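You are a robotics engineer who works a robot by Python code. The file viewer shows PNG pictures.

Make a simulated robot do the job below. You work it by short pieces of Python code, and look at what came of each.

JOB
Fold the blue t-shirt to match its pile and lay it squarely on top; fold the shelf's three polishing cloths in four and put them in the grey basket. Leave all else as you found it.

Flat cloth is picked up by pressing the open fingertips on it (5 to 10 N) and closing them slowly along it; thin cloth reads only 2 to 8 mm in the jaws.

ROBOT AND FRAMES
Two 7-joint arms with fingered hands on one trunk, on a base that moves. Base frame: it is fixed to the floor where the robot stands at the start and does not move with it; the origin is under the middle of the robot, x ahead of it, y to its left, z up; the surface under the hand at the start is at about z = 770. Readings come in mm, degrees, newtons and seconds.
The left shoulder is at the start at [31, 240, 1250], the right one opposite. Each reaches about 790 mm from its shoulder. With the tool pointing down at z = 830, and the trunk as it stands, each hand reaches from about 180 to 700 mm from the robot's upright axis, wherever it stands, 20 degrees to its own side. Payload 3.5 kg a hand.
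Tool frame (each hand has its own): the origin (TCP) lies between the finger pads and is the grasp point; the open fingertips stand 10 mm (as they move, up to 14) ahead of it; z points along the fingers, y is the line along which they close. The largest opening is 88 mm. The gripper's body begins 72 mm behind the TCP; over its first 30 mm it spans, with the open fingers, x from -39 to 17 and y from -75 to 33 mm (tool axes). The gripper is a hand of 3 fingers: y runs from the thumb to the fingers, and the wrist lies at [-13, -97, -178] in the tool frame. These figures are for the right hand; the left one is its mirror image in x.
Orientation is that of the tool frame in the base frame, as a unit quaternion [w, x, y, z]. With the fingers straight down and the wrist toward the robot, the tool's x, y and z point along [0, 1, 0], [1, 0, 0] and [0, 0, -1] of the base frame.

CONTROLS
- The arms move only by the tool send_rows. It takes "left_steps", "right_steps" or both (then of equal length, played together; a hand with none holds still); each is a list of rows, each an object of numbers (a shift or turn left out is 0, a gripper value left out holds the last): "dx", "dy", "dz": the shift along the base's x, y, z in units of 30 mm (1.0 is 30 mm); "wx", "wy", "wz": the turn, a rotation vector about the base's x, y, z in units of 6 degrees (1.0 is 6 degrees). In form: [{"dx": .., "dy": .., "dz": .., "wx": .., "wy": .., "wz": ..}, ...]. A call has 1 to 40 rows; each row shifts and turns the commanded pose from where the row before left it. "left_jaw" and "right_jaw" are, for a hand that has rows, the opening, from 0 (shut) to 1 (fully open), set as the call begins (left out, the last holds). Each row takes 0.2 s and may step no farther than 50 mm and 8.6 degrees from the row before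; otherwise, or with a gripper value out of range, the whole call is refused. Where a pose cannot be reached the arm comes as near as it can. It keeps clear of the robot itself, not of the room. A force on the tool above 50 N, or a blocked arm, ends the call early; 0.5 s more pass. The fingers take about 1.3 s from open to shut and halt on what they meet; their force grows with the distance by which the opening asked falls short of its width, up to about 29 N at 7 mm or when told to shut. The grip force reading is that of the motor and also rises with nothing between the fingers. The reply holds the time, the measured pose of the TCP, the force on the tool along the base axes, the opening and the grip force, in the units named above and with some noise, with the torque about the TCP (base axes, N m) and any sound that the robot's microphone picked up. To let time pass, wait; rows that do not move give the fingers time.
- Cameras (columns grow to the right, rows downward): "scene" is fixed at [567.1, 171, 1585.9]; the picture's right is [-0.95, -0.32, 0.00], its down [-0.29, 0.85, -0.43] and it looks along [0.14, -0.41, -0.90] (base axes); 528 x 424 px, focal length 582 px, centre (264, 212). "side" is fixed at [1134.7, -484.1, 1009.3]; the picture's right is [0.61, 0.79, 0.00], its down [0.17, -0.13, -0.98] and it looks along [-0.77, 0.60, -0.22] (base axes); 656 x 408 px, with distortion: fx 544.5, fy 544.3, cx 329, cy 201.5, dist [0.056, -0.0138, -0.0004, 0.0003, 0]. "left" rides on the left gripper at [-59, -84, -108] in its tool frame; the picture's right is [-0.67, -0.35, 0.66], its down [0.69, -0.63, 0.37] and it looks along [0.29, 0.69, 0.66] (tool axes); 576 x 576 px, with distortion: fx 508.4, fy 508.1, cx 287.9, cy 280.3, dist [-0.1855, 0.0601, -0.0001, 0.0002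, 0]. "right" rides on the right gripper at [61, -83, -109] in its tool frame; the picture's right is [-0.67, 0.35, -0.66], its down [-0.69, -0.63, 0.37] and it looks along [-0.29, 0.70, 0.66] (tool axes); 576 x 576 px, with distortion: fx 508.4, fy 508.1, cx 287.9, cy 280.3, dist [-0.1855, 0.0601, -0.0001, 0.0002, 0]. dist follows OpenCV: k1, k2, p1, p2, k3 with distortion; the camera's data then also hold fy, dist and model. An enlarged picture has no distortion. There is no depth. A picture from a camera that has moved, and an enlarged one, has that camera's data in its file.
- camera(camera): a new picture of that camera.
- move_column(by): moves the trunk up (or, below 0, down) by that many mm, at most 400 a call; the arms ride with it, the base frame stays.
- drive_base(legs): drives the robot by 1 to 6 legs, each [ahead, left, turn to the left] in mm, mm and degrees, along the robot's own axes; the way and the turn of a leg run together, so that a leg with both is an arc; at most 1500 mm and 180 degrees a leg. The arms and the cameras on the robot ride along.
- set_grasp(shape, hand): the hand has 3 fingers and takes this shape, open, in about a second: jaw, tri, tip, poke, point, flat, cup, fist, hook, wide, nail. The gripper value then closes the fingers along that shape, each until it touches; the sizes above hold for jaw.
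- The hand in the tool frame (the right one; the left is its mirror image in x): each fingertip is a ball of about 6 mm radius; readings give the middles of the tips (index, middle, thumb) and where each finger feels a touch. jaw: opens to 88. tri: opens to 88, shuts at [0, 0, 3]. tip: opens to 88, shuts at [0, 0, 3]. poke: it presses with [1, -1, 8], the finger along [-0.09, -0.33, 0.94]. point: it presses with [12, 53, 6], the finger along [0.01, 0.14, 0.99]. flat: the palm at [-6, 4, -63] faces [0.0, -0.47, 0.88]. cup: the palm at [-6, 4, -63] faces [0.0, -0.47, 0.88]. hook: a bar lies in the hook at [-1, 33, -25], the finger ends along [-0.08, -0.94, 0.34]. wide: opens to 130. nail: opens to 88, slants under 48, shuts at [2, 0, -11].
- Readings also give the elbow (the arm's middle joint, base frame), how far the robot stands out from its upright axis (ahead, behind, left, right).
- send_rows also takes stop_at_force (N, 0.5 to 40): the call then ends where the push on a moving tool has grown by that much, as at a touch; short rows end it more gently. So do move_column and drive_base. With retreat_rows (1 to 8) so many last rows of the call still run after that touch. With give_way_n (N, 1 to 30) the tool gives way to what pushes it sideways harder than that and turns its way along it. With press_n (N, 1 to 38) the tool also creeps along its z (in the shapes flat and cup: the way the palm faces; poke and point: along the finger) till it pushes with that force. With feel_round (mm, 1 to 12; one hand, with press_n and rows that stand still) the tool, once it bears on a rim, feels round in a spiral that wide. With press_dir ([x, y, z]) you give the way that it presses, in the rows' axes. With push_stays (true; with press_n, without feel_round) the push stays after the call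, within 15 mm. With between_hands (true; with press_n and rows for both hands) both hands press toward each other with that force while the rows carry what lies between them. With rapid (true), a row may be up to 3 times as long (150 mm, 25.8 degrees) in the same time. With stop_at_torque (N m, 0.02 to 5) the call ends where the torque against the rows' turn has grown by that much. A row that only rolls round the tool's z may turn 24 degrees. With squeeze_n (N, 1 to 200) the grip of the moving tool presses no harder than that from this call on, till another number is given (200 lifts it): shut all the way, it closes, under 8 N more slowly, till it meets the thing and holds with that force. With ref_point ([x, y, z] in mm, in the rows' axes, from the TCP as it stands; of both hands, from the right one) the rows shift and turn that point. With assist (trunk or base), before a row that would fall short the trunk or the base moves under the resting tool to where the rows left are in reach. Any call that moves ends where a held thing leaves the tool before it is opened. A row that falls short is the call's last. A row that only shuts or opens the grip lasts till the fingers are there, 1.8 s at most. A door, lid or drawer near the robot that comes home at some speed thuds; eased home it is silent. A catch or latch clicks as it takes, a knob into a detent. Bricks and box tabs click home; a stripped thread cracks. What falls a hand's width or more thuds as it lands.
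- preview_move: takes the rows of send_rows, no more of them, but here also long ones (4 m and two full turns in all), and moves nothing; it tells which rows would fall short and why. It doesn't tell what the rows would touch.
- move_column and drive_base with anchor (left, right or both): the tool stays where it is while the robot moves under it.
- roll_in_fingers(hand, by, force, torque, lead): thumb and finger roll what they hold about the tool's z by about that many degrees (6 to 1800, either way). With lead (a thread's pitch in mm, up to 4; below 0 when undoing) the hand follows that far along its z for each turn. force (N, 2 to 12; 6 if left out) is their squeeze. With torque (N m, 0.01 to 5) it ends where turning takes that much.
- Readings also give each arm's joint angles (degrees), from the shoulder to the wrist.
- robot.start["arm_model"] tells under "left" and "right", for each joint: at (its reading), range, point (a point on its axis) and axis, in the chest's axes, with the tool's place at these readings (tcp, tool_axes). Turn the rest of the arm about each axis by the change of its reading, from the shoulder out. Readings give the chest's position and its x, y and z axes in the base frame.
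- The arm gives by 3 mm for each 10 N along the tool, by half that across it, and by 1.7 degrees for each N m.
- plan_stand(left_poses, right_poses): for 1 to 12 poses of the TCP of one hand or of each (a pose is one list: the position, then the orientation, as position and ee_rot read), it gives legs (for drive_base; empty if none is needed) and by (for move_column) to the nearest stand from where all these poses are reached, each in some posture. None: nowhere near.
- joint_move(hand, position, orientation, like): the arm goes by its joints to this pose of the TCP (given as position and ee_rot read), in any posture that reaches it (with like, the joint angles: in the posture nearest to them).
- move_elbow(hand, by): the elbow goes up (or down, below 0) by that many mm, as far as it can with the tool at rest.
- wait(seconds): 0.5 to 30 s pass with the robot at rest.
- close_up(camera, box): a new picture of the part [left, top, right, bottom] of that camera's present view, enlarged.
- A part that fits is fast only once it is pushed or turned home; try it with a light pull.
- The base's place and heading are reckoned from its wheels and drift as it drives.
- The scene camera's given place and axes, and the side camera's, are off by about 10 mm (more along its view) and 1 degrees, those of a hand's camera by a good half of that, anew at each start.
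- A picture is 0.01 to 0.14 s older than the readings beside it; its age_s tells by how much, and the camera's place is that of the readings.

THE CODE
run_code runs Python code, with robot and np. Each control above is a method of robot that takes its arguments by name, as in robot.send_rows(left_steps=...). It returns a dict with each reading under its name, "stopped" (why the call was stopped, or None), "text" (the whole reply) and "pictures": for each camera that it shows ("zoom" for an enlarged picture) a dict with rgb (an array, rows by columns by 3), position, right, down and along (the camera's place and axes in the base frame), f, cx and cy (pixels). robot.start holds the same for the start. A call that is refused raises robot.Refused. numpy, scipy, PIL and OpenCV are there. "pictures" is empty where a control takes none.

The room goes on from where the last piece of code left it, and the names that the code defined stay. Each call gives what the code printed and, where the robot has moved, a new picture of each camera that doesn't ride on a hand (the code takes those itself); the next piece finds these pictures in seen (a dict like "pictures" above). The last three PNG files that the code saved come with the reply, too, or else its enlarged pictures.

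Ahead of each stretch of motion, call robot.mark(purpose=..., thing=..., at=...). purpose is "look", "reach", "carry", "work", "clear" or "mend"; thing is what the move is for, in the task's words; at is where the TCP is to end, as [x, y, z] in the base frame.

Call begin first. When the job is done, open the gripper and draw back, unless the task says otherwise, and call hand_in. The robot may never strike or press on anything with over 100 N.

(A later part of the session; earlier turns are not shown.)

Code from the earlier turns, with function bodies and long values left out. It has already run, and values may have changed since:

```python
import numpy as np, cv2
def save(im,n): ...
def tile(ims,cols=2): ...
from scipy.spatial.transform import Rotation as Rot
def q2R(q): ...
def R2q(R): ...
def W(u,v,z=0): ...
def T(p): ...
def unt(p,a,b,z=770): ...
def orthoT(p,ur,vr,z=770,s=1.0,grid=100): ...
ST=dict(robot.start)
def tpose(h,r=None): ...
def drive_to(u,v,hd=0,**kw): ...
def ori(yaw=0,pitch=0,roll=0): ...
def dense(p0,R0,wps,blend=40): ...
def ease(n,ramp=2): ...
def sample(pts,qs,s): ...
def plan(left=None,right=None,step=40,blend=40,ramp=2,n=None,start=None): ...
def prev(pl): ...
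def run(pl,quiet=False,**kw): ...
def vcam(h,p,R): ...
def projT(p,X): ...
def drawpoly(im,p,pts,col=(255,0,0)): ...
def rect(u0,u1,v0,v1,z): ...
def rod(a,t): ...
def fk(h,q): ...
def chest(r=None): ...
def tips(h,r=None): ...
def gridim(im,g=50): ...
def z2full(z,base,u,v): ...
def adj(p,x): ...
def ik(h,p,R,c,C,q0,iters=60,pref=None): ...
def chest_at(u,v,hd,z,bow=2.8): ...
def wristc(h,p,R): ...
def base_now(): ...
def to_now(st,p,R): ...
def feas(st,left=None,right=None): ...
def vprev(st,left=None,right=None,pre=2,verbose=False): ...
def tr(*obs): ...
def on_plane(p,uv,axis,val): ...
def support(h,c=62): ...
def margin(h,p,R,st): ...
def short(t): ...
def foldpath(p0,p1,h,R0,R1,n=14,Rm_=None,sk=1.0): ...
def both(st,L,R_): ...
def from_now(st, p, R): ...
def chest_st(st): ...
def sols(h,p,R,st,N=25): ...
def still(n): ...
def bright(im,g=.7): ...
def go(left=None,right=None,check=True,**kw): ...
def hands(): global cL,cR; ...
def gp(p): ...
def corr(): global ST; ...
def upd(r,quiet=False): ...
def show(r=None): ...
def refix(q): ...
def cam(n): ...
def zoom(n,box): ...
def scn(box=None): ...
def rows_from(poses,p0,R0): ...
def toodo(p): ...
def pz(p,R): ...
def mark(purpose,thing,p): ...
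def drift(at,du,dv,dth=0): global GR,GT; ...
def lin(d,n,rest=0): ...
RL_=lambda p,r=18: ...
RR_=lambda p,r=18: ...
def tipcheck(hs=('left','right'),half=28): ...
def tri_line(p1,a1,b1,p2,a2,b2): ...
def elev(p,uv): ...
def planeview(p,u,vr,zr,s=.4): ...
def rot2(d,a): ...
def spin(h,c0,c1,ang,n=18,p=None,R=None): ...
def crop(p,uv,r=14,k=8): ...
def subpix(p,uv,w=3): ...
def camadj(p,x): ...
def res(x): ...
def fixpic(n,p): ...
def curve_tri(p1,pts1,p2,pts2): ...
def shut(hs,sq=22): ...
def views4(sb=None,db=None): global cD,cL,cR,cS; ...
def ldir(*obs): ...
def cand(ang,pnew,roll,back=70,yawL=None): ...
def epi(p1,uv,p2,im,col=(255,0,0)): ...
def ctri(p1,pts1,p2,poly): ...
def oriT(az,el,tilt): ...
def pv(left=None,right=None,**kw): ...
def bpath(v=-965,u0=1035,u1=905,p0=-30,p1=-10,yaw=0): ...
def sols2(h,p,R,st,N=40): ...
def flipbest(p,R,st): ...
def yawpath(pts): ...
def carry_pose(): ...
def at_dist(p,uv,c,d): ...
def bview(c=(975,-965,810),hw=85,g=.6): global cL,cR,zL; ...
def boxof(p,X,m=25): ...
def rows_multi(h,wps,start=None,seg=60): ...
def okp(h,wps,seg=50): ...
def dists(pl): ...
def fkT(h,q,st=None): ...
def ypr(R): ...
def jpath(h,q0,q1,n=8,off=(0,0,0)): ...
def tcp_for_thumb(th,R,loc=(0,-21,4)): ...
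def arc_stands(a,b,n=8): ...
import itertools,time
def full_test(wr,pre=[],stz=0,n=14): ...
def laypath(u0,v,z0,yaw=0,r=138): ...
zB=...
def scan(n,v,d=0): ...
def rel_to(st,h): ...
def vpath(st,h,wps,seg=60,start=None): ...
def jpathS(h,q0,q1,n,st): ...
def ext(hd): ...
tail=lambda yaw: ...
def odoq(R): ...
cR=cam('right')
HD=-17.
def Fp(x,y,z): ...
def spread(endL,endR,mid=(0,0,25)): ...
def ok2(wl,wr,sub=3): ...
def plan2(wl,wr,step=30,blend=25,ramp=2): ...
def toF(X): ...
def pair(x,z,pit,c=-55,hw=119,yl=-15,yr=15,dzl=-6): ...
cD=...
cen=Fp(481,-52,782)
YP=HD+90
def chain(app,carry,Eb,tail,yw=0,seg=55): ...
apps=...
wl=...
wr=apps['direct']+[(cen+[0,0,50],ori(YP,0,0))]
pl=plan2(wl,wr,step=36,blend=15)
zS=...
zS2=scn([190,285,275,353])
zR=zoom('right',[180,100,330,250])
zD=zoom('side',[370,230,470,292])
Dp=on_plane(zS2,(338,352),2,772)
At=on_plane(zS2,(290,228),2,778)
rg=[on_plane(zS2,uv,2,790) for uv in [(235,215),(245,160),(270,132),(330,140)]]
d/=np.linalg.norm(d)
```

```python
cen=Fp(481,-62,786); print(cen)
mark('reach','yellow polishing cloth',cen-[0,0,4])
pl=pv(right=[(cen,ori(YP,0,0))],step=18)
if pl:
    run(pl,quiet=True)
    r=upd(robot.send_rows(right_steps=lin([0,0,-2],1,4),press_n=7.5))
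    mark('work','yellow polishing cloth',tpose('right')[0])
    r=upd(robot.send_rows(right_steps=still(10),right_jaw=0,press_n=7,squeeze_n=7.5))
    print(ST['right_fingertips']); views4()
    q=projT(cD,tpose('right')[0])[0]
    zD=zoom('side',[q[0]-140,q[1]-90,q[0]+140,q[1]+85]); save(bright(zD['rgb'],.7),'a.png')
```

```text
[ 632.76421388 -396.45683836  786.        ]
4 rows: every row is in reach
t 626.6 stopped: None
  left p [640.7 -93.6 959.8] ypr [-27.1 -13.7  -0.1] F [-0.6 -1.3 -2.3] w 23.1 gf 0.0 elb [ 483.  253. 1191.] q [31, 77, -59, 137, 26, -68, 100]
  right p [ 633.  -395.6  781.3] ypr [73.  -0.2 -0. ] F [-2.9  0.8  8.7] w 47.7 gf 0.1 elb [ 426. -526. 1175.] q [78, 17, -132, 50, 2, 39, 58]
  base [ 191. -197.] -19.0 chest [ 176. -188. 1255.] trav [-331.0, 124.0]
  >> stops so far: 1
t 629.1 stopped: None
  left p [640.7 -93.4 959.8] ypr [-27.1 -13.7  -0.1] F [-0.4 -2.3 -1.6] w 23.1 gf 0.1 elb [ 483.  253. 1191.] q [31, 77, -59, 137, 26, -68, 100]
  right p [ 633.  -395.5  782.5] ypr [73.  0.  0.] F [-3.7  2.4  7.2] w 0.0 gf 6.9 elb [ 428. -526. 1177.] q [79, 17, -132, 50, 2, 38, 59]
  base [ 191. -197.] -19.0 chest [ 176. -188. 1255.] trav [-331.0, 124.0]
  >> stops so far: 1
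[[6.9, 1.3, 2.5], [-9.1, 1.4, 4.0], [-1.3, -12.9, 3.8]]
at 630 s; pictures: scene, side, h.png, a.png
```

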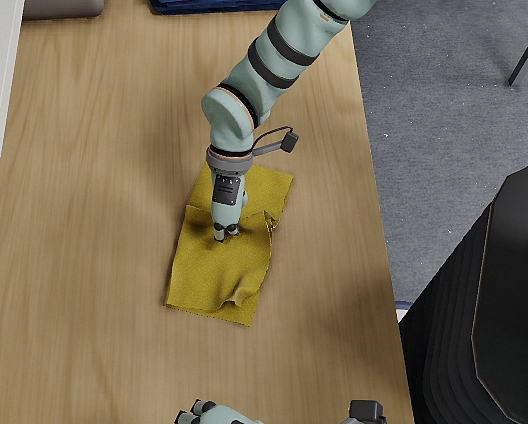

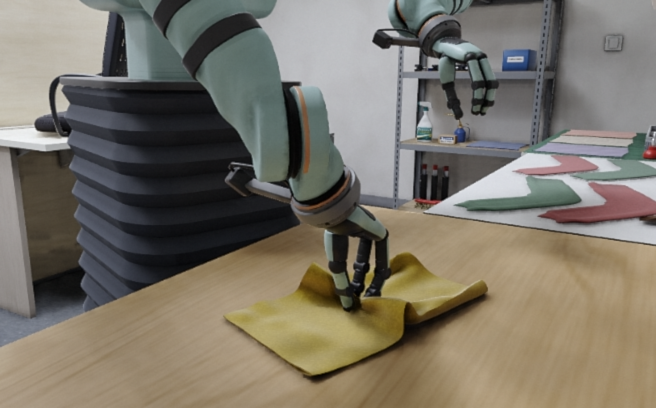

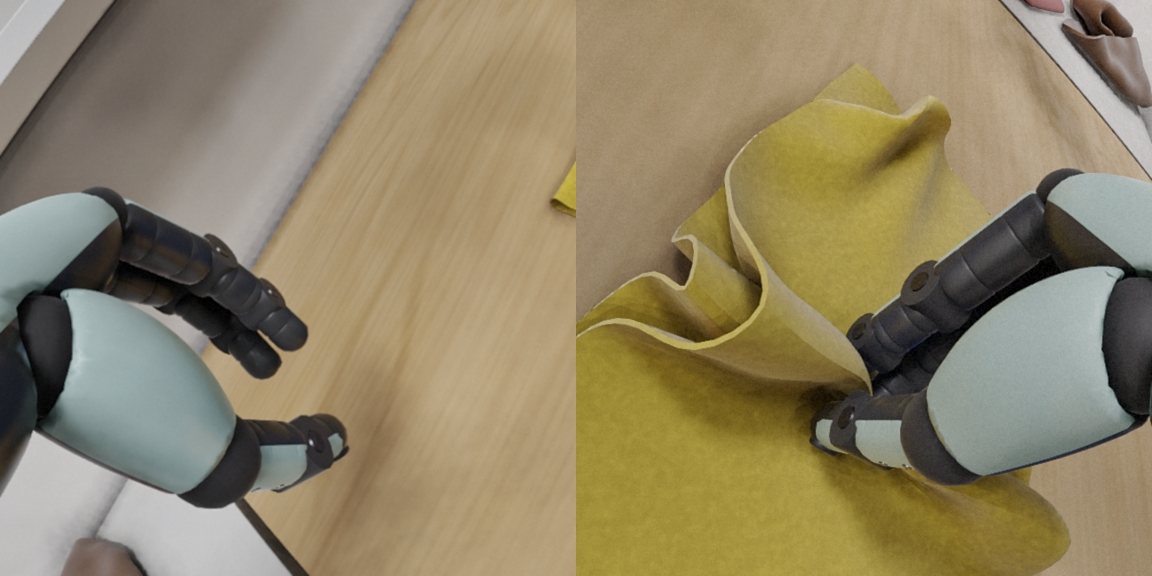

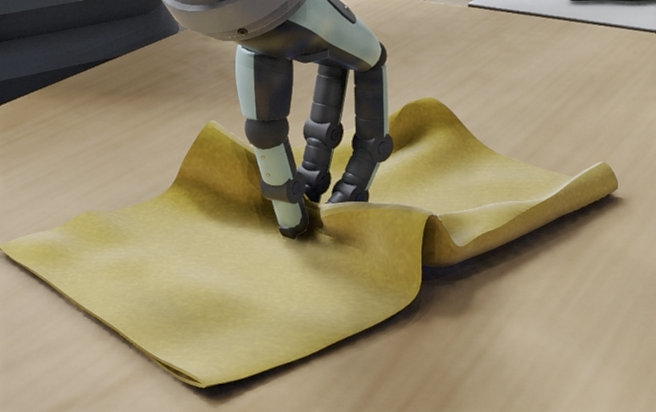

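```python
r=upd(robot.send_rows(right_steps=still(2),right_jaw=0,squeeze_n=18),True); print(ST['right_fingertips'])
p=tpose('right')[0]; top=np.array([p[0],p[1],960])
mark('work','yellow polishing cloth',top)
pl=pv(right=[(top,ori(YP,0,0))],step=16)
if pl:
    run(pl); print(ST['right_fingertips']); views4()
    q=projT(cD,tpose('right')[0]-[0,0,70])[0]
    zD=zoom('side',[q[0]-180,q[1]-113,q[0]+180,q[1]+113]); zS=scn([130,140,330,300]); save(tile([gridim(bright(zD['rgb'],.7)),gridim(bright(zS['rgb'],.8))]),'a.png')
```

```text
[[6.9, 1.3, 2.5], [-6.5, 2.7, 3.7], [0.0, -9.3, 4.0]]
14 rows: every row is in reach
t 633.4 stopped: None
  left p [641.  -93.7 959.7] ypr [-27.1 -13.7  -0.1] F [-0.2 -2.7 -0.9] w 23.1 gf 0.0 elb [ 483.  253. 1191.] q [31, 77, -59, 137, 26, -68, 100]
  right p [ 632.8 -396.7  957.6] ypr [73.  0.  0.] F [-1.6  0.8  0.4] w 0.0 gf 18.1 elb [ 420. -563. 1338.] q [105, 33, -132, 81, 0, 34, 72]
  base [ 191. -197.] -19.0 chest [ 177. -189. 1256.] trav [-330.0, 124.0]
  >> stops so far: 1
[[6.9, 1.3, 2.5], [-6.5, 2.7, 3.7], [0.0, -9.3, 4.0]]
at 634 s; pictures: scene, side, h.png, a.png
```

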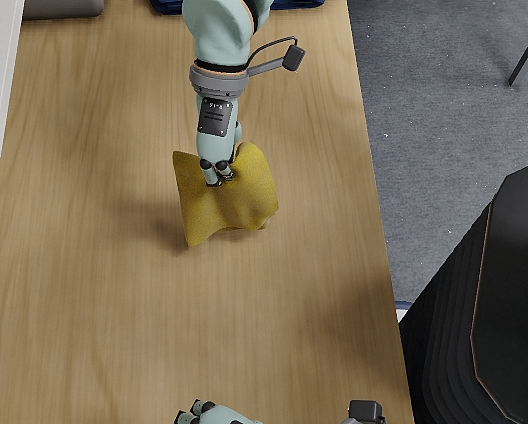

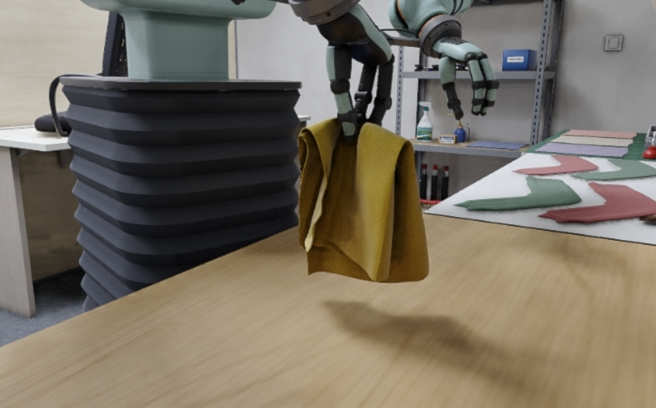

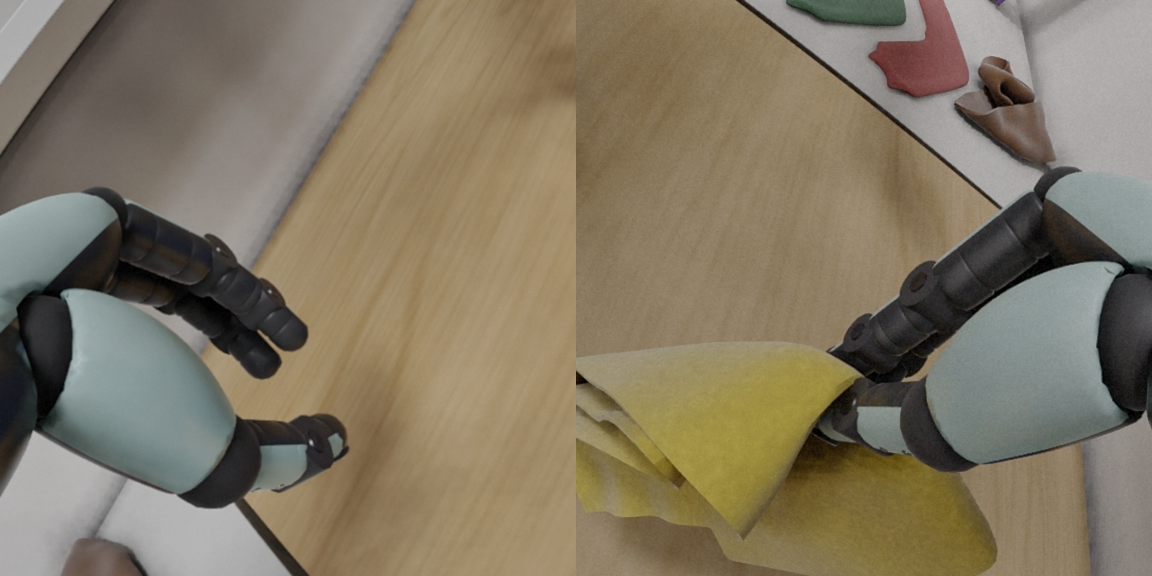

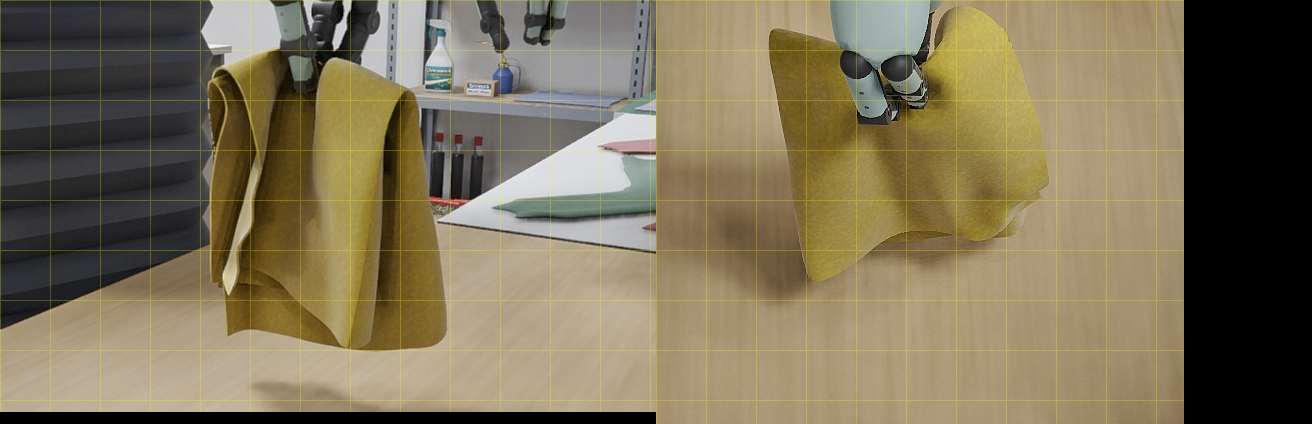

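```python
p,R=tpose('right')
def tool(X): return R.inv().apply(np.array(X)-p).round()
for n,obs in [('wingL top',[(cR,169,535),(zD,216,72),(zS,310,10)]),('wingR top',[(cR,417,560),(zD,405,92),(zS,118,31)]),('hem fold finger side',[(zD,445,342),(zS,160,279)]),('hem open',[(zD,228,335),(zS,355,235)])]:
    X,e=tr(*obs); print(n,X,e,'tool',tool(X))
zR=zoom('right',[0,300,276,576]); save(gridim(bright(zR['rgb'],.75)),'a.png')
zD=zoom('side',[270,105,450,217]); zD2=zoom('side',[270,185,450,297]); save(tile([bright(zD['rgb'],.6),bright(zD2['rgb'],.6)],1),'b.png')
```

```text
wingL top [ 597.  -443.1  964.7] [8.1 7.1 4.4] tool [ 21. -55.  -7.]
wingR top [ 690.4 -434.4  959. ] [2.  2.  1.1] tool [-66. -19.  -1.]
hem fold finger side [ 689.3 -365.3  808.9] [1.4 1.4] tool [-45.  47. 149.]
hem open [ 571.6 -394.   798.9] [6.8 6.8] tool [ 59. -15. 159.]
at 635 s; pictures: a.png, b.png
```

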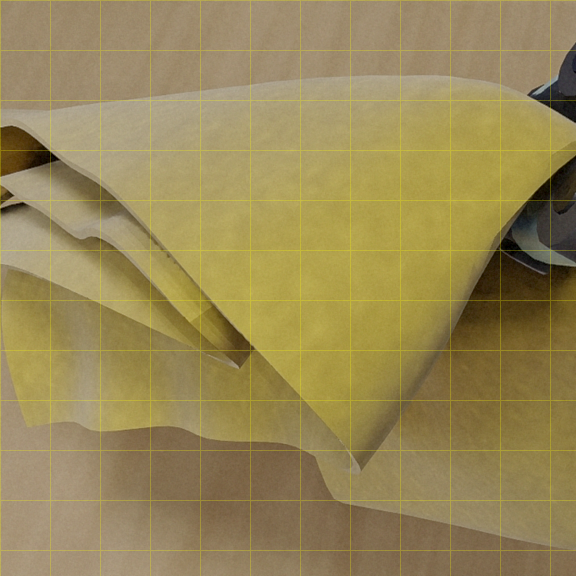

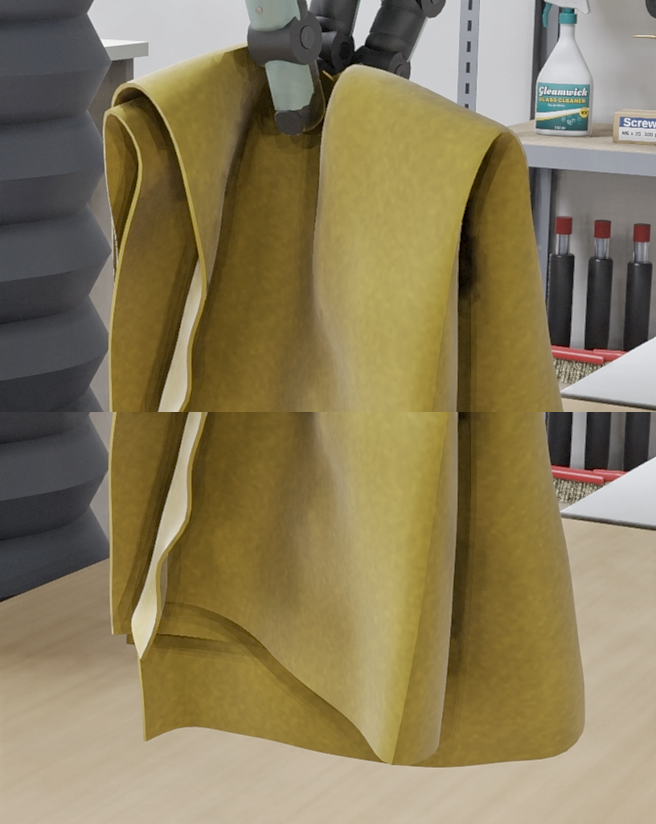

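```python
p=tpose('right')[0]; tgt=(p+[0,-15,5],ori(YP-5,26,0))
mark('mend','yellow polishing cloth',tgt[0])
pl=pv(right=[tgt],step=30)
if pl:
    run(pl); time.sleep(.6); print(ST['right_fingertips']); views4()
    q=projT(cD,tpose('right')[0]-[0,0,70])[0]
    zD=zoom('side',[q[0]-180,q[1]-113,q[0]+180,q[1]+113]); zS=scn([130,120,330,280]); save(tile([gridim(bright(zD['rgb'],.7)),gridim(bright(zS['rgb'],.8))]),'a.png')
```

```text
7 rows: every row is in reach
t 637.1 stopped: None
  left p [641.1 -93.6 959.6] ypr [-27.1 -13.7  -0.1] F [-1.5 -1.3 -2.3] w 23.1 gf 0.0 elb [ 483.  253. 1191.] q [31, 77, -59, 137, 26, -69, 100]
  right p [ 633.1 -411.6  962.5] ypr [68.  25.8 -0.1] F [-1.8  2.  -0.7] w 0.0 gf 17.7 elb [ 441. -467. 1373.] q [117, 16, -145, 77, -17, 38, 104]
  base [ 191. -197.] -19.0 chest [ 177. -188. 1256.] trav [-330.0, 124.0]
  >> stops so far: 1
[[6.9, 1.3, 2.5], [-6.5, 2.7, 3.7], [0.0, -9.3, 4.0]]
at 638 s; pictures: scene, side, h.png, a.png
```

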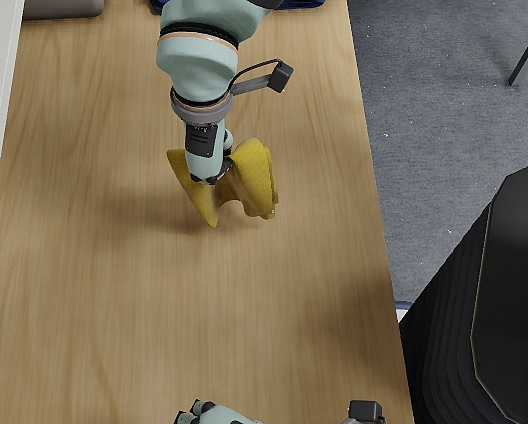

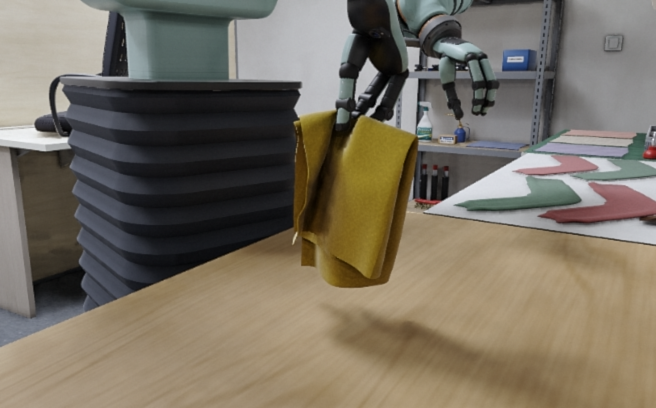

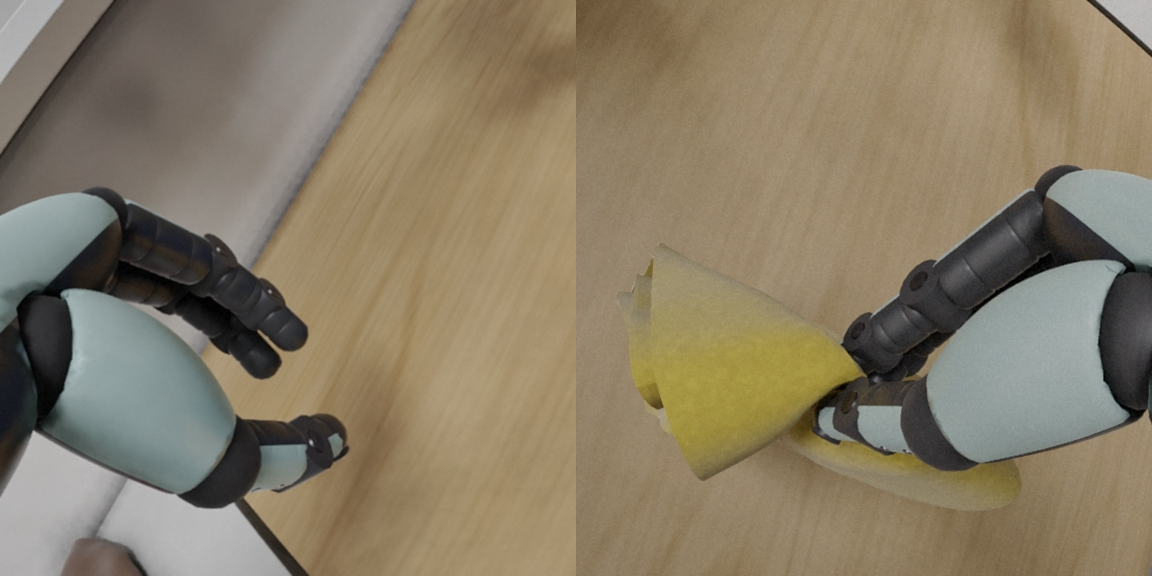

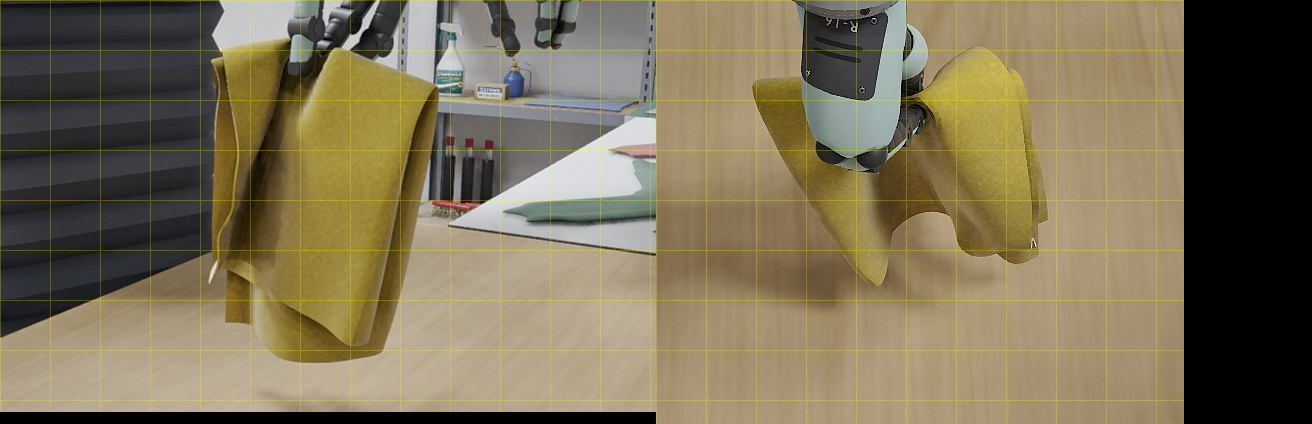

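```python
BS=(160,-790,66,base_now()[3])
def lay2(u0,v,z0,yaw=0):
    d=np.array([np.cos(np.radians(yaw)),np.sin(np.radians(yaw))])
    pts=[(0,150,10),(35,132,9),(80,108,4),(112,76,-4),(133,38,-11)]
    return [((u0+s*d[0],v+s*d[1],z0+h),ori(yaw,pt,0)) for s,h,pt in pts]
def chain2(carry,Eb,tail,yw=0):
    p0,R0=tpose('right'); P,Q=dense(p0,R0,carry+[to_now(BS,*Eb)],15); n1=22; poses=sample(P,Q,np.arange(1,n1+1)/n1)
    w2=tail+[((935,-972,1010),ori(yw,8,0)),((925,-972,978),ori(yw,10,0))]+lay2(895,-972,798,yw)
    P,Q=dense(*Eb,w2,10); poses+=[to_now(BS,*x) for x in sample(P,Q,np.arange(1,19)/18)]
    return robot.preview_move(right_steps=rows_from(poses,p0,R0))['text'].split('\n')[0][:230]
E1=((800,-940,1045),ori(-3,8,0)); E2=((715,-740,1035),ori(28,8,0))
c1=[(Fp(470,-220,975),ori(HD+40,12,0)),(Fp(400,-450,1020),ori(HD-15,8,0))]; c2=[(Fp(470,-220,975),ori(HD+40,12,0))]
t2=[((748,-865,1045),ori(18,8,0)),((850,-950,1045),ori(3,8,0))]
for yw in (0,-5):
    print(yw,'E1',chain2(c1,E1,[],yw)); print(yw,'E2',chain2(c2,E2,t2,yw))
n0=base_now()
for s in arc_stands(n0,BS,8):
    Rz=Rot.from_euler('z',s[2]-BS[2],degrees=True); f=lambda E:(Rz.apply(np.array(E[0])-[BS[0],BS[1],0])+[s[0],s[1],0]).round()
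    print(np.round(s[:3]),f(E1),f(E2))
```

```text
0 E1 right hand would fall short: row 14, 15, 16, 17, 18, 20 (row 14: joint 5, 7 at its end (1 is at the shoulder); short by 33.0 mm and 7.0 degrees; another posture of the arm reaches the last pose; with assist the robot looks for a p
0 E2 right hand would fall short: row 16, 17, 18, 19, 20, 21, 22 (row 16: joint 5, 7 at its end (1 is at the shoulder); short by 24.0 mm and 6.0 degrees; another posture of the arm reaches the last pose; with assist the robot looks for
-5 E1 right hand would fall short: row 14, 15, 16, 17, 18, 20 (row 14: joint 5, 7 at its end (1 is at the shoulder); short by 33.0 mm and 7.0 degrees; another posture of the arm reaches the last pose; with assist the robot looks for a p
-5 E2 right hand would fall short: row 16, 17, 18, 19, 20, 21, 22 (row 16: joint 5, 7 at its end (1 is at the shoulder); short by 24.0 mm and 6.0 degrees; another posture of the arm reaches the last pose; with assist the robot looks for
[ 138. -259.   -8.] [ 166. -916. 1045.] [ 336. -780. 1035.]
[  98. -330.    2.] [ 247. -970. 1045.] [ 389. -805. 1035.]
[  72. -407.   13.] [  336. -1009.  1045.] [ 445. -821. 1035.]
[  60. -487.   24.] [  431. -1030.  1045.] [ 503. -825. 1035.]
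[  63. -569.   34.] [  528. -1034.  1045.] [ 561. -819. 1035.]
[  82. -648.   45.] [  624. -1020.  1045.] [ 617. -803. 1035.]
[ 114. -723.   55.] [ 716. -988. 1045.] [ 669. -776. 1035.]
[ 160. -790.   66.] [ 800. -940. 1045.] [ 715. -740. 1035.]
at 638 s; pictures: scene, side
```

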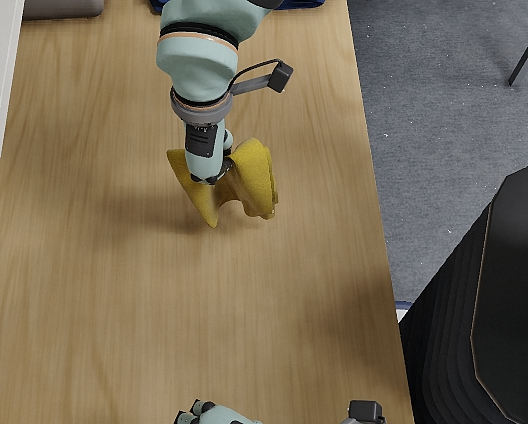

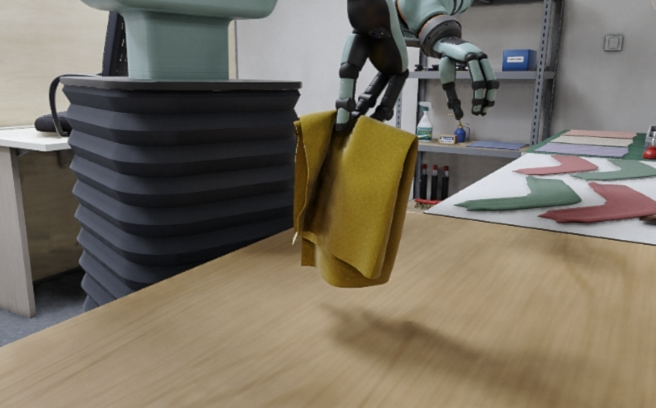

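```python
E1=((800,-940,1045),ori(-3,4,0))
for pit in (6,2,-2):
    for k,c in {'a':[(Fp(478,-120,958),ori(HD+62,pit,0)),(Fp(470,-200,958),ori(HD+18,pit,0))],'b':[(Fp(470,-150,958),ori(HD+55,pit,0)),(Fp(450,-280,962),ori(HD+5,pit,0))]}.items():
        print(pit,k,'E1',chain2(c+[(Fp(380,-460,1025),ori(HD-28,4,0))],E1,[],0)[:130])
        print(pit,k,'E2',chain2(c,E2,t2,0)[:130])
```

```text
6 a E1 every row is in reach
6 a E2 right hand would fall short: row 36 (row 36: joint 5 at its end (1 is at the shoulder); short by 10.0 mm and 0.0 degrees; another 
6 b E1 right hand would fall short: row 34 (row 34: joint 5 at its end (1 is at the shoulder); short by 14.0 mm and 1.0 degrees; another 
6 b E2 right hand would fall short: row 36 (row 36: joint 5 at its end (1 is at the shoulder); short by 10.0 mm and 0.0 degrees; another 
2 a E1 every row is in reach
2 a E2 right hand would fall short: row 36 (row 36: joint 5 at its end (1 is at the shoulder); short by 10.0 mm and 0.0 degrees; another 
2 b E1 every row is in reach
2 b E2 right hand would fall short: row 36 (row 36: joint 5 at its end (1 is at the shoulder); short by 10.0 mm and 0.0 degrees; another 
-2 a E1 every row is in reach
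-2 a E2 right hand would fall short: row 36 (row 36: joint 5 at its end (1 is at the shoulder); short by 10.0 mm and 0.0 degrees; another 
-2 b E1 right hand would fall short: row 34 (row 34: joint 5 at its end (1 is at the shoulder); short by 14.0 mm and 1.0 degrees; another 
-2 b E2 right hand would fall short: row 36 (row 36: joint 5 at its end (1 is at the shoulder); short by 10.0 mm and 0.0 degrees; another
at 638 s; pictures: scene, side
```

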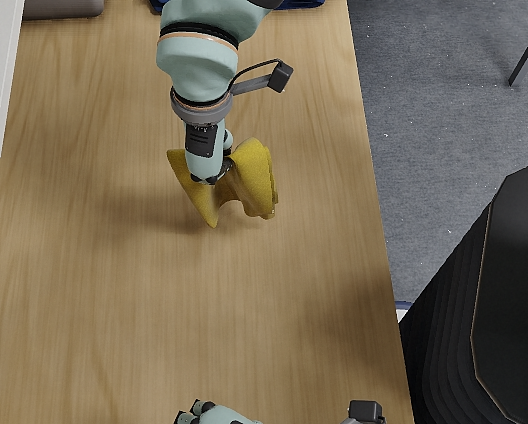

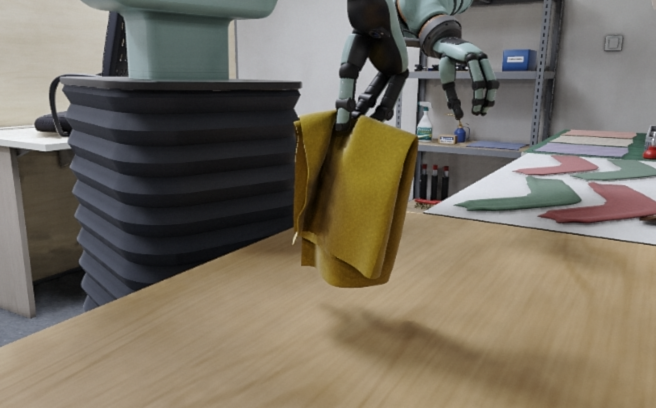

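```python
c=[(Fp(478,-120,960),ori(HD+62,5,0)),(Fp(470,-200,960),ori(HD+18,4,0)),(Fp(380,-460,1025),ori(HD-28,4,0)),to_now(BS,*E1)]
pl=pv(right=c,step=32,blend=40)
if pl:
    mark('carry','yellow polishing cloth',(1025,-972,836)); run(pl); print(ST['right_fingertips'])
    P,Q=dense(*E1,[((935,-972,1010),ori(0,8,0)),((925,-972,978),ori(0,10,0))]+lay2(890,-972,798,0),10)
    print(vprev(BS,right=sample(P,Q,np.arange(1,31)/30)))
    cR=cam('right'); save(bright(cR['rgb'],.75),'h.png')
```

```text
35 rows: every row is in reach
t 646.3 stopped: None
  left p [639.9 -94.8 960.1] ypr [-27.1 -13.8  -0. ] F [-1.4 -0.8 -1.7] w 23.1 gf 0.0 elb [ 484.  253. 1191.] q [32, 77, -59, 136, 27, -68, 100]
  right p [  96.3 -846.4 1045.5] ypr [-87.6   4.    0.1] F [-0.7 -0.1  0.7] w 0.0 gf 17.7 elb [ -51. -591. 1421.] q [58, 146, -108, 121, 71, -34, 90]
  base [ 191. -197.] -19.0 chest [ 174. -189. 1255.] trav [-330.0, 124.0]
  >> stops so far: 1
[[4.5, 1.3, 2.3], [-6.3, 3.9, 3.8], [-1.4, -10.2, 4.0]]
every row is in reach
at 646 s; pictures: scene, side, h.png
```

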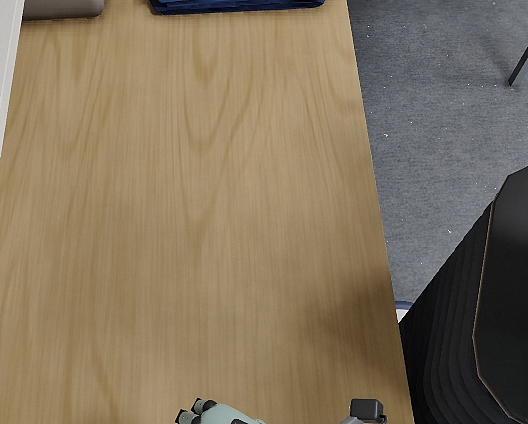

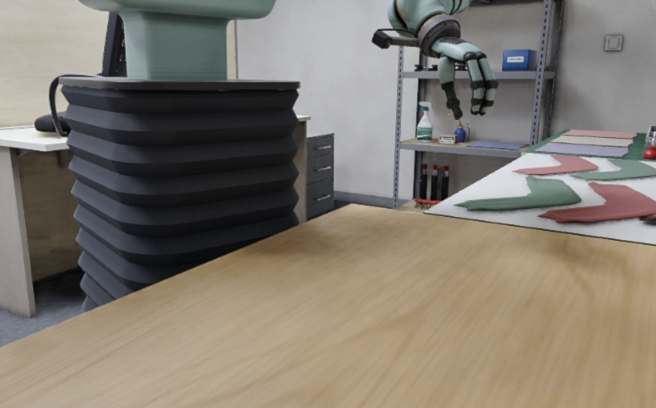

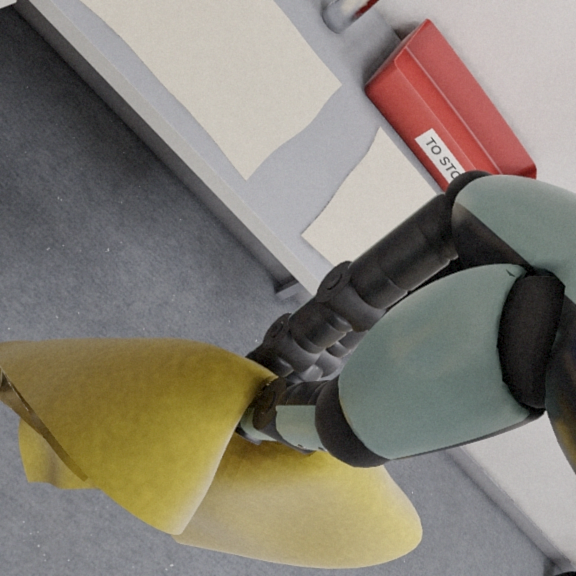

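```python
mark('carry','yellow polishing cloth',(1025,-972,836))
r=drive_to(152,-790,66); print(ST['right_fingertips']); time.sleep(1.5); views4()
save(gridim(bright(cR['rgb'],.7)),'a.png')
```

```text
t 650.6 stopped: None
  left p [  79.2 -329.2  959.6] ypr [ 60.  -13.8  -0. ] F [ 1.4 -0.3 -1.2] w 23.1 gf 0.1 elb [-274. -468. 1191.] q [32, 77, -59, 136, 27, -68, 100]
  right p [ 801.8 -910.3 1045.9] ypr [-0.6  4.   0. ] F [ 1.8 -0.8  0.9] w 0.0 gf 18.6 elb [  541. -1045.  1421.] q [58, 146, -108, 121, 71, -34, 90]
  base [ 158. -784.] 68.4 chest [ 149. -799. 1255.] trav [-330.0, 124.0]
  >> stops so far: 1 | cut short: leg 1
[[4.5, 1.3, 2.3], [-6.0, 2.7, 4.1], [-1.4, -10.2, 4.0]]
at 652 s; pictures: scene, side, h.png, a.png
```

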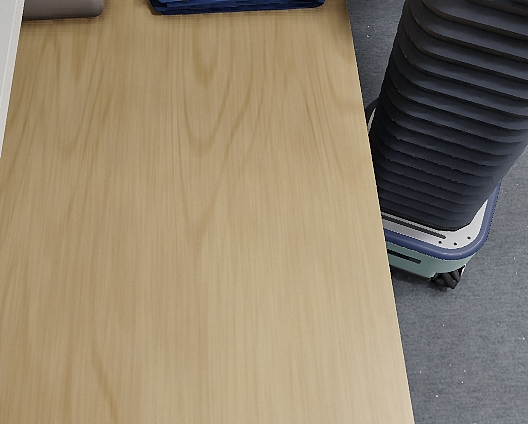

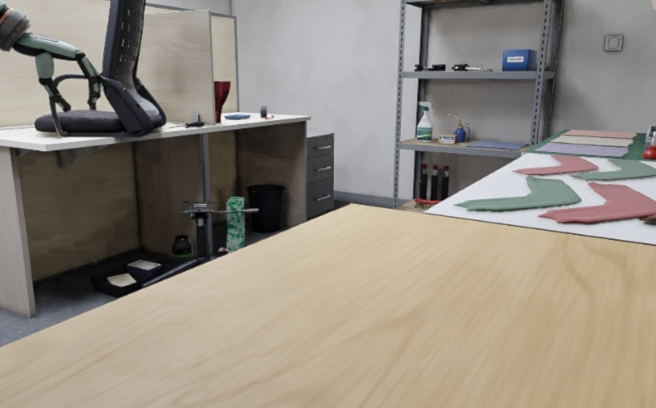

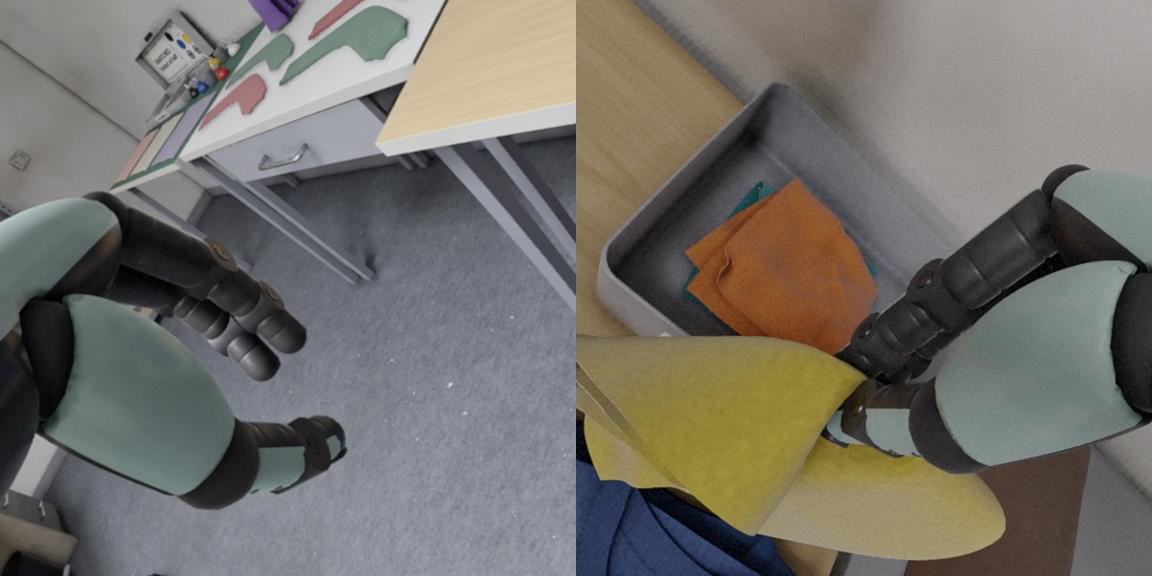

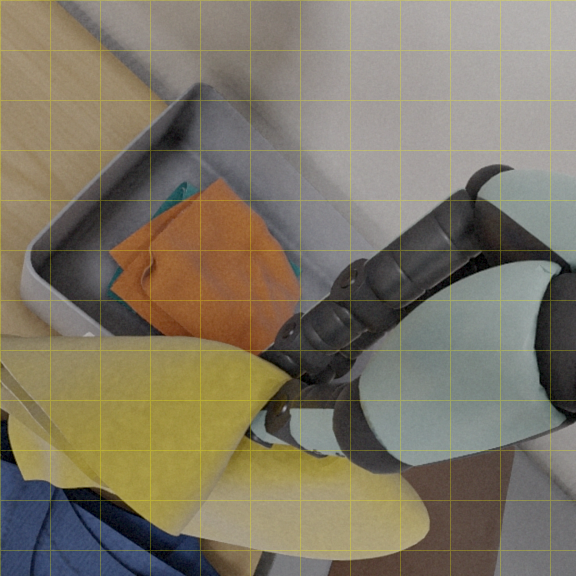

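```python
a=on_plane(cR,(204,84),2,840); b=on_plane(cR,(31,250),2,840); print(a.round(),b.round(),'ref [1096,-849] [860,-848]')
for n,uv,z,ref in [('A',(109,252),788,(932,-889)),('B',(111,288),790,(907,-909)),('far left',(222,178),800,(1065,-918))]: print(n,on_plane(cR,uv,2,z).round(),ref)
```

```text
[1113. -809.  840.] [ 879. -818.  840.] ref [1096,-849] [860,-848]
A [ 947. -855.  788.] (932, -889)
B [ 923. -875.  790.] (907, -909)
far left [1084. -883.  800.] (1065, -918)
at 652 s; pictures: none, as the robot has not moved
```

```python
drift((965,-850),-17,-35,-1.8); cR=cam('right'); print(base_now(),tpose('right')[0].round(),ypr(tpose('right')[1]))
print(on_plane(cR,(204,84),2,840).round(),on_plane(cR,(31,250),2,840).round())
for n,uv,uv2 in [('A',(109,252),(163,203)),('B',(111,288),(162,270)),('far left',(222,178),(373,75))]: print(n,on_plane(cR,uv,2,790).round(),tr((cR,*uv),(zB,*uv2)))
for yw in (0,-4):
  for u0 in (888,895):
    w=[((880,-968,1040),ori(yw,6,0)),((935,-974,1015),ori(yw,10,0)),((925,-974,978),ori(yw,12,0))]+lay2(u0,-974,797,yw)
    print(yw,u0,okp('right',w,seg=16)[1][:200])
```

```text
(np.float64(143.95802228122818), np.float64(-793.9887667639563), np.float64(66.6), np.float64(1255.2000000000003)) [ 783. -940. 1046.] [-2.  4.  0.]
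[1097. -849.  840.] [ 863. -851.  840.]
A [ 929. -890.  790.] (array([ 933.9, -889.3,  782.4]), array([0.8, 0.8]))
B [ 906. -909.  790.] (array([ 907.9, -909. ,  786. ]), array([0.2, 0.2]))
far left [1075. -923.  790.] (array([1044.5, -919. ,  821.5]), array([0.3, 0.3]))
0 888 right hand would fall short: row 28 (row 28: the arm is stretched; short by 8.0 mm and 1.0 degrees; the last pose is in reach with the trunk moved by -150.0 mm; with assist the robot looks for a place
0 895 right hand would fall short: row 26, 27 (row 26: the arm is stretched; short by 5.0 mm and 1.0 degrees; the last pose is in reach with the trunk moved by -150.0 mm; with assist the robot looks for a p
-4 888 right hand would fall short: row 28 (row 28: the arm is stretched; short by 8.0 mm and 1.0 degrees; the last pose is in reach with the trunk moved by -150.0 mm; with assist the robot looks for a place
-4 895 right hand would fall short: row 26, 27 (row 26: the arm is stretched; short by 4.0 mm and 1.0 degrees; the last pose is in reach with the trunk moved by -150.0 mm; with assist the robot looks for a p
at 652 s; pictures: scene, side
```

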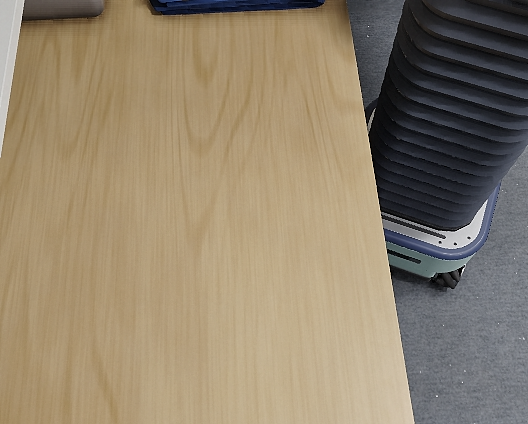

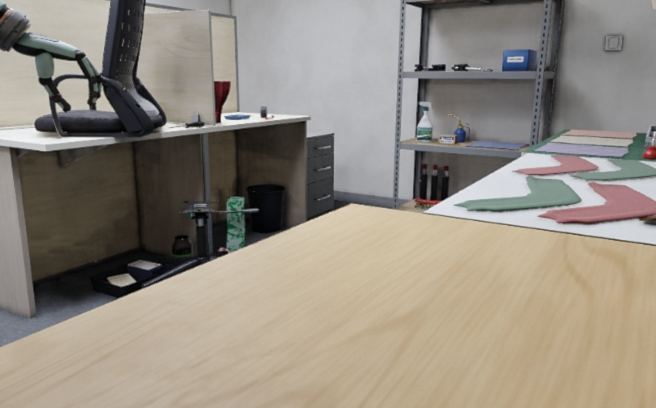

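```python
n0=base_now(); LOW=(n0[0],n0[1],n0[2],n0[3]-110)
def lay3(yw,v=-976):
    d=np.array([np.cos(np.radians(yw)),np.sin(np.radians(yw))])
    pts=[(905,961,13),(876,958,14),(882,947,14),(925,940,13),(975,918,10),(1008,882,5),(1028,838,-3)]
    return [((u,v+(u-950)*d[1],z),ori(yw,pt,0)) for u,z,pt in pts]
for yw in (0,-4,4):
    H=((935,-974,1078),ori(yw,10,0))
    P,Q=dense(*tpose('right'),[H],0); poses=sample(P,Q,np.arange(1,6)/5)
    P,Q=dense(np.array(H[0])-[0,0,110],H[1],lay3(yw),8); poses+=[to_now(LOW,*x) for x in sample(P,Q,np.arange(1,31)/30)]
    print(yw,robot.preview_move(right_steps=rows_from(poses,*tpose('right')))['text'].split('\n')[0][:250])
```

```text
0 every row is in reach
-4 every row is in reach
4 every row is in reach
at 652 s; pictures: scene, side
```

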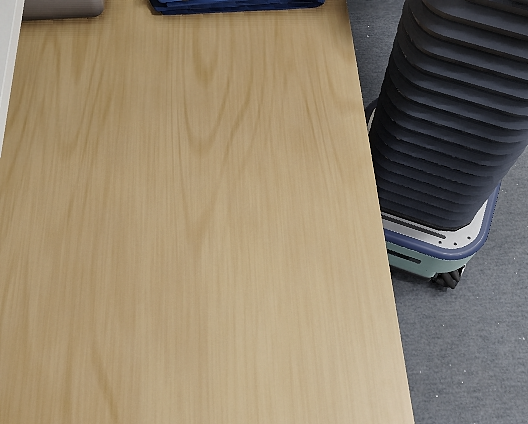

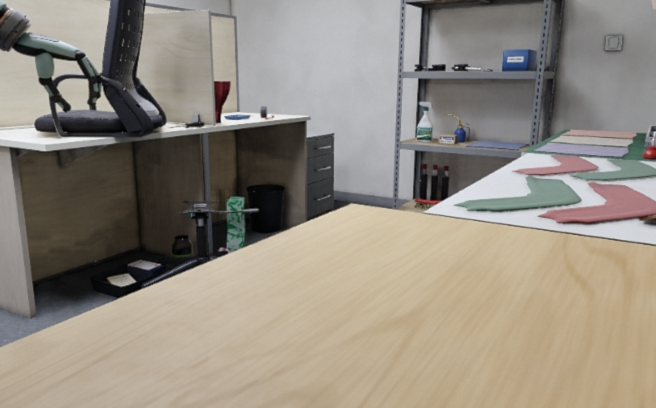

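```python
yw=0; H=((932,-974,1078),ori(yw,10,0))
pl=pv(right=[H],step=22)
if pl:
    mark('carry','yellow polishing cloth',(1028,-976,838)); run(pl,quiet=True)
    r=upd(robot.move_column(by=-110)); print(ST['right_fingertips'])
    cR=cam('right'); save(gridim(bright(cR['rgb'],.7)),'h.png'); print(okp('right',lay3(yw),seg=12))
```

```text
10 rows: every row is in reach
t 656.7 stopped: None
  left p [  80.3 -337.5  851.5] ypr [ 58.  -13.9  -0.2] F [ 0.4 -0.4 -0.1] w 23.1 gf 0.1 elb [-284. -512.  990.] q [7, 63, -26, 142, 33, -75, 78]
  right p [ 933.3 -976.3  968.1] ypr [ 0.1 10.3  0.3] F [ 0.5 -3.6 -1.1] w 0.0 gf 17.9 elb [ 604. -991. 1274.] q [63, 130, -110, 72, 146, -42, 17]
  base [ 144. -794.] 66.6 chest [ 148. -780. 1143.] trav [-220.0, 234.0]
  >> stops so far: 1
[[4.5, 1.3, 2.3], [-6.0, 2.7, 4.1], [-1.4, -10.2, 4.0]]
(False, 'right hand would fall short: row 20, 22 (row 20: joint 1, 3 at its end (1 is at the shoulder); short by 7.0 mm and 1.0 degrees; another posture of the arm reaches the last pose; with assist the robot looks for a place from which the rows are in reach)')
at 657 s; pictures: scene, side, h.png
```

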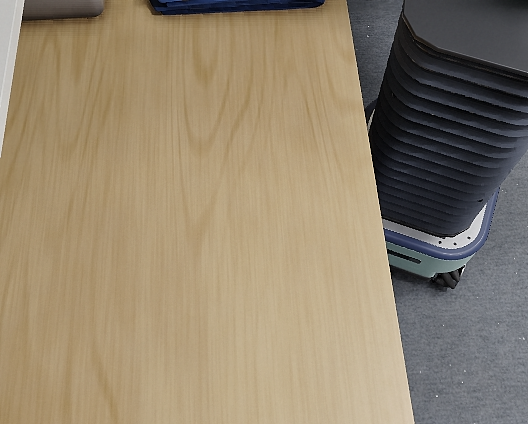

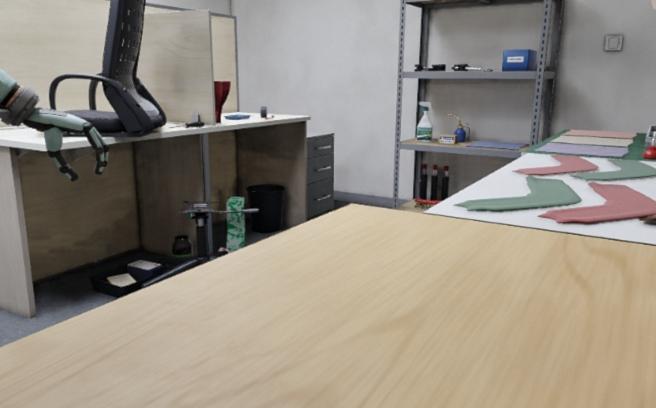

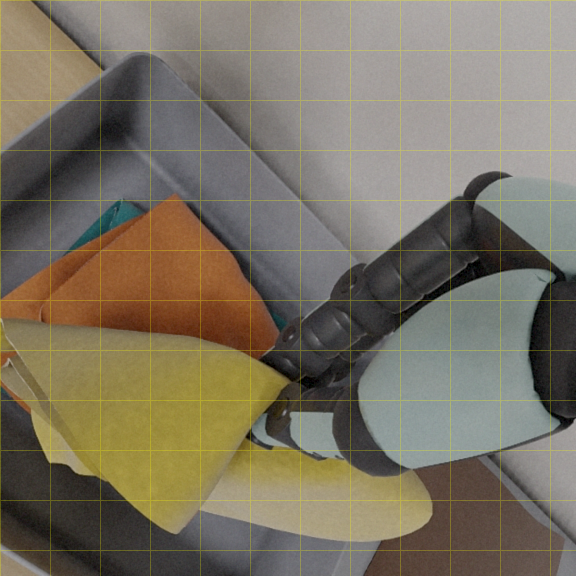

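```python
def lay3(yw,v=-976,ps=(13,14,14,13,10,5,-3)):
    d=np.array([np.cos(np.radians(yw)),np.sin(np.radians(yw))])
    pts=[(905,961),(876,958),(882,947),(925,940),(975,918),(1008,882),(1028,838)]
    return [((u,v+(u-950)*d[1],z),ori(yw,pt,0)) for (u,z),pt in zip(pts,ps)]
for ps in [(13,14,14,13,10,5,-3),(15,20,20,20,16,10,0),(12,12,12,9,4,-1,-6),(18,25,25,25,20,12,2)]:
    for y_ in (0,-5,5):
        print(ps,y_,okp('right',lay3(y_,ps=ps),seg=12)[1][:120])
```

```text
(13, 14, 14, 13, 10, 5, -3) 0 right hand would fall short: row 20, 22 (row 20: joint 1, 3 at its end (1 is at the shoulder); short by 7.0 mm and 1.0 d
(13, 14, 14, 13, 10, 5, -3) -5 right hand would fall short: row 21, 23 (row 21: joint 1, 3 at its end (1 is at the shoulder); short by 13.0 mm and 2.0 
(13, 14, 14, 13, 10, 5, -3) 5 right hand would fall short: row 20, 22 (row 20: joint 1, 3 at its end (1 is at the shoulder); short by 13.0 mm and 2.0 
(15, 20, 20, 20, 16, 10, 0) 0 right hand would fall short: row 17, 18, 20 (row 17: joint 1, 3 at its end (1 is at the shoulder); short by 8.0 mm and 1
(15, 20, 20, 20, 16, 10, 0) -5 right hand would fall short: row 18, 19, 22 (row 18: joint 1, 3 at its end (1 is at the shoulder); short by 14.0 mm and 
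(15, 20, 20, 20, 16, 10, 0) 5 right hand would fall short: row 17, 18, 19, 23 (row 17: joint 1, 3 at its end (1 is at the shoulder); short by 10.0 mm 
(12, 12, 12, 9, 4, -1, -6) 0 right hand would fall short: row 23 (row 23: joint 1, 2, 3 at its end (1 is at the shoulder); short by 11.0 mm and 1.0 d
(12, 12, 12, 9, 4, -1, -6) -5 right hand would fall short: row 22, 23 (row 22: joint 1, 2, 3 at its end (1 is at the shoulder); short by 3.0 mm and 0.
(12, 12, 12, 9, 4, -1, -6) 5 right hand would fall short: row 23 (row 23: joint 1, 2, 3 at its end (1 is at the shoulder); short by 13.0 mm and 1.0 d
(18, 25, 25, 25, 20, 12, 2) 0 right hand would fall short: row 16, 17, 19, 24 (row 16: joint 1, 3 at its end (1 is at the shoulder); short by 8.0 mm a
(18, 25, 25, 25, 20, 12, 2) -5 right hand would fall short: row 17, 18, 20, 23 (row 17: joint 1, 3 at its end (1 is at the shoulder); short by 8.0 mm a
(18, 25, 25, 25, 20, 12, 2) 5 right hand would fall short: row 17, 18, 20, 25 (row 17: joint 1, 3 at its end (1 is at the shoulder); short by 11.0 mm
at 658 s; pictures: scene, side
```

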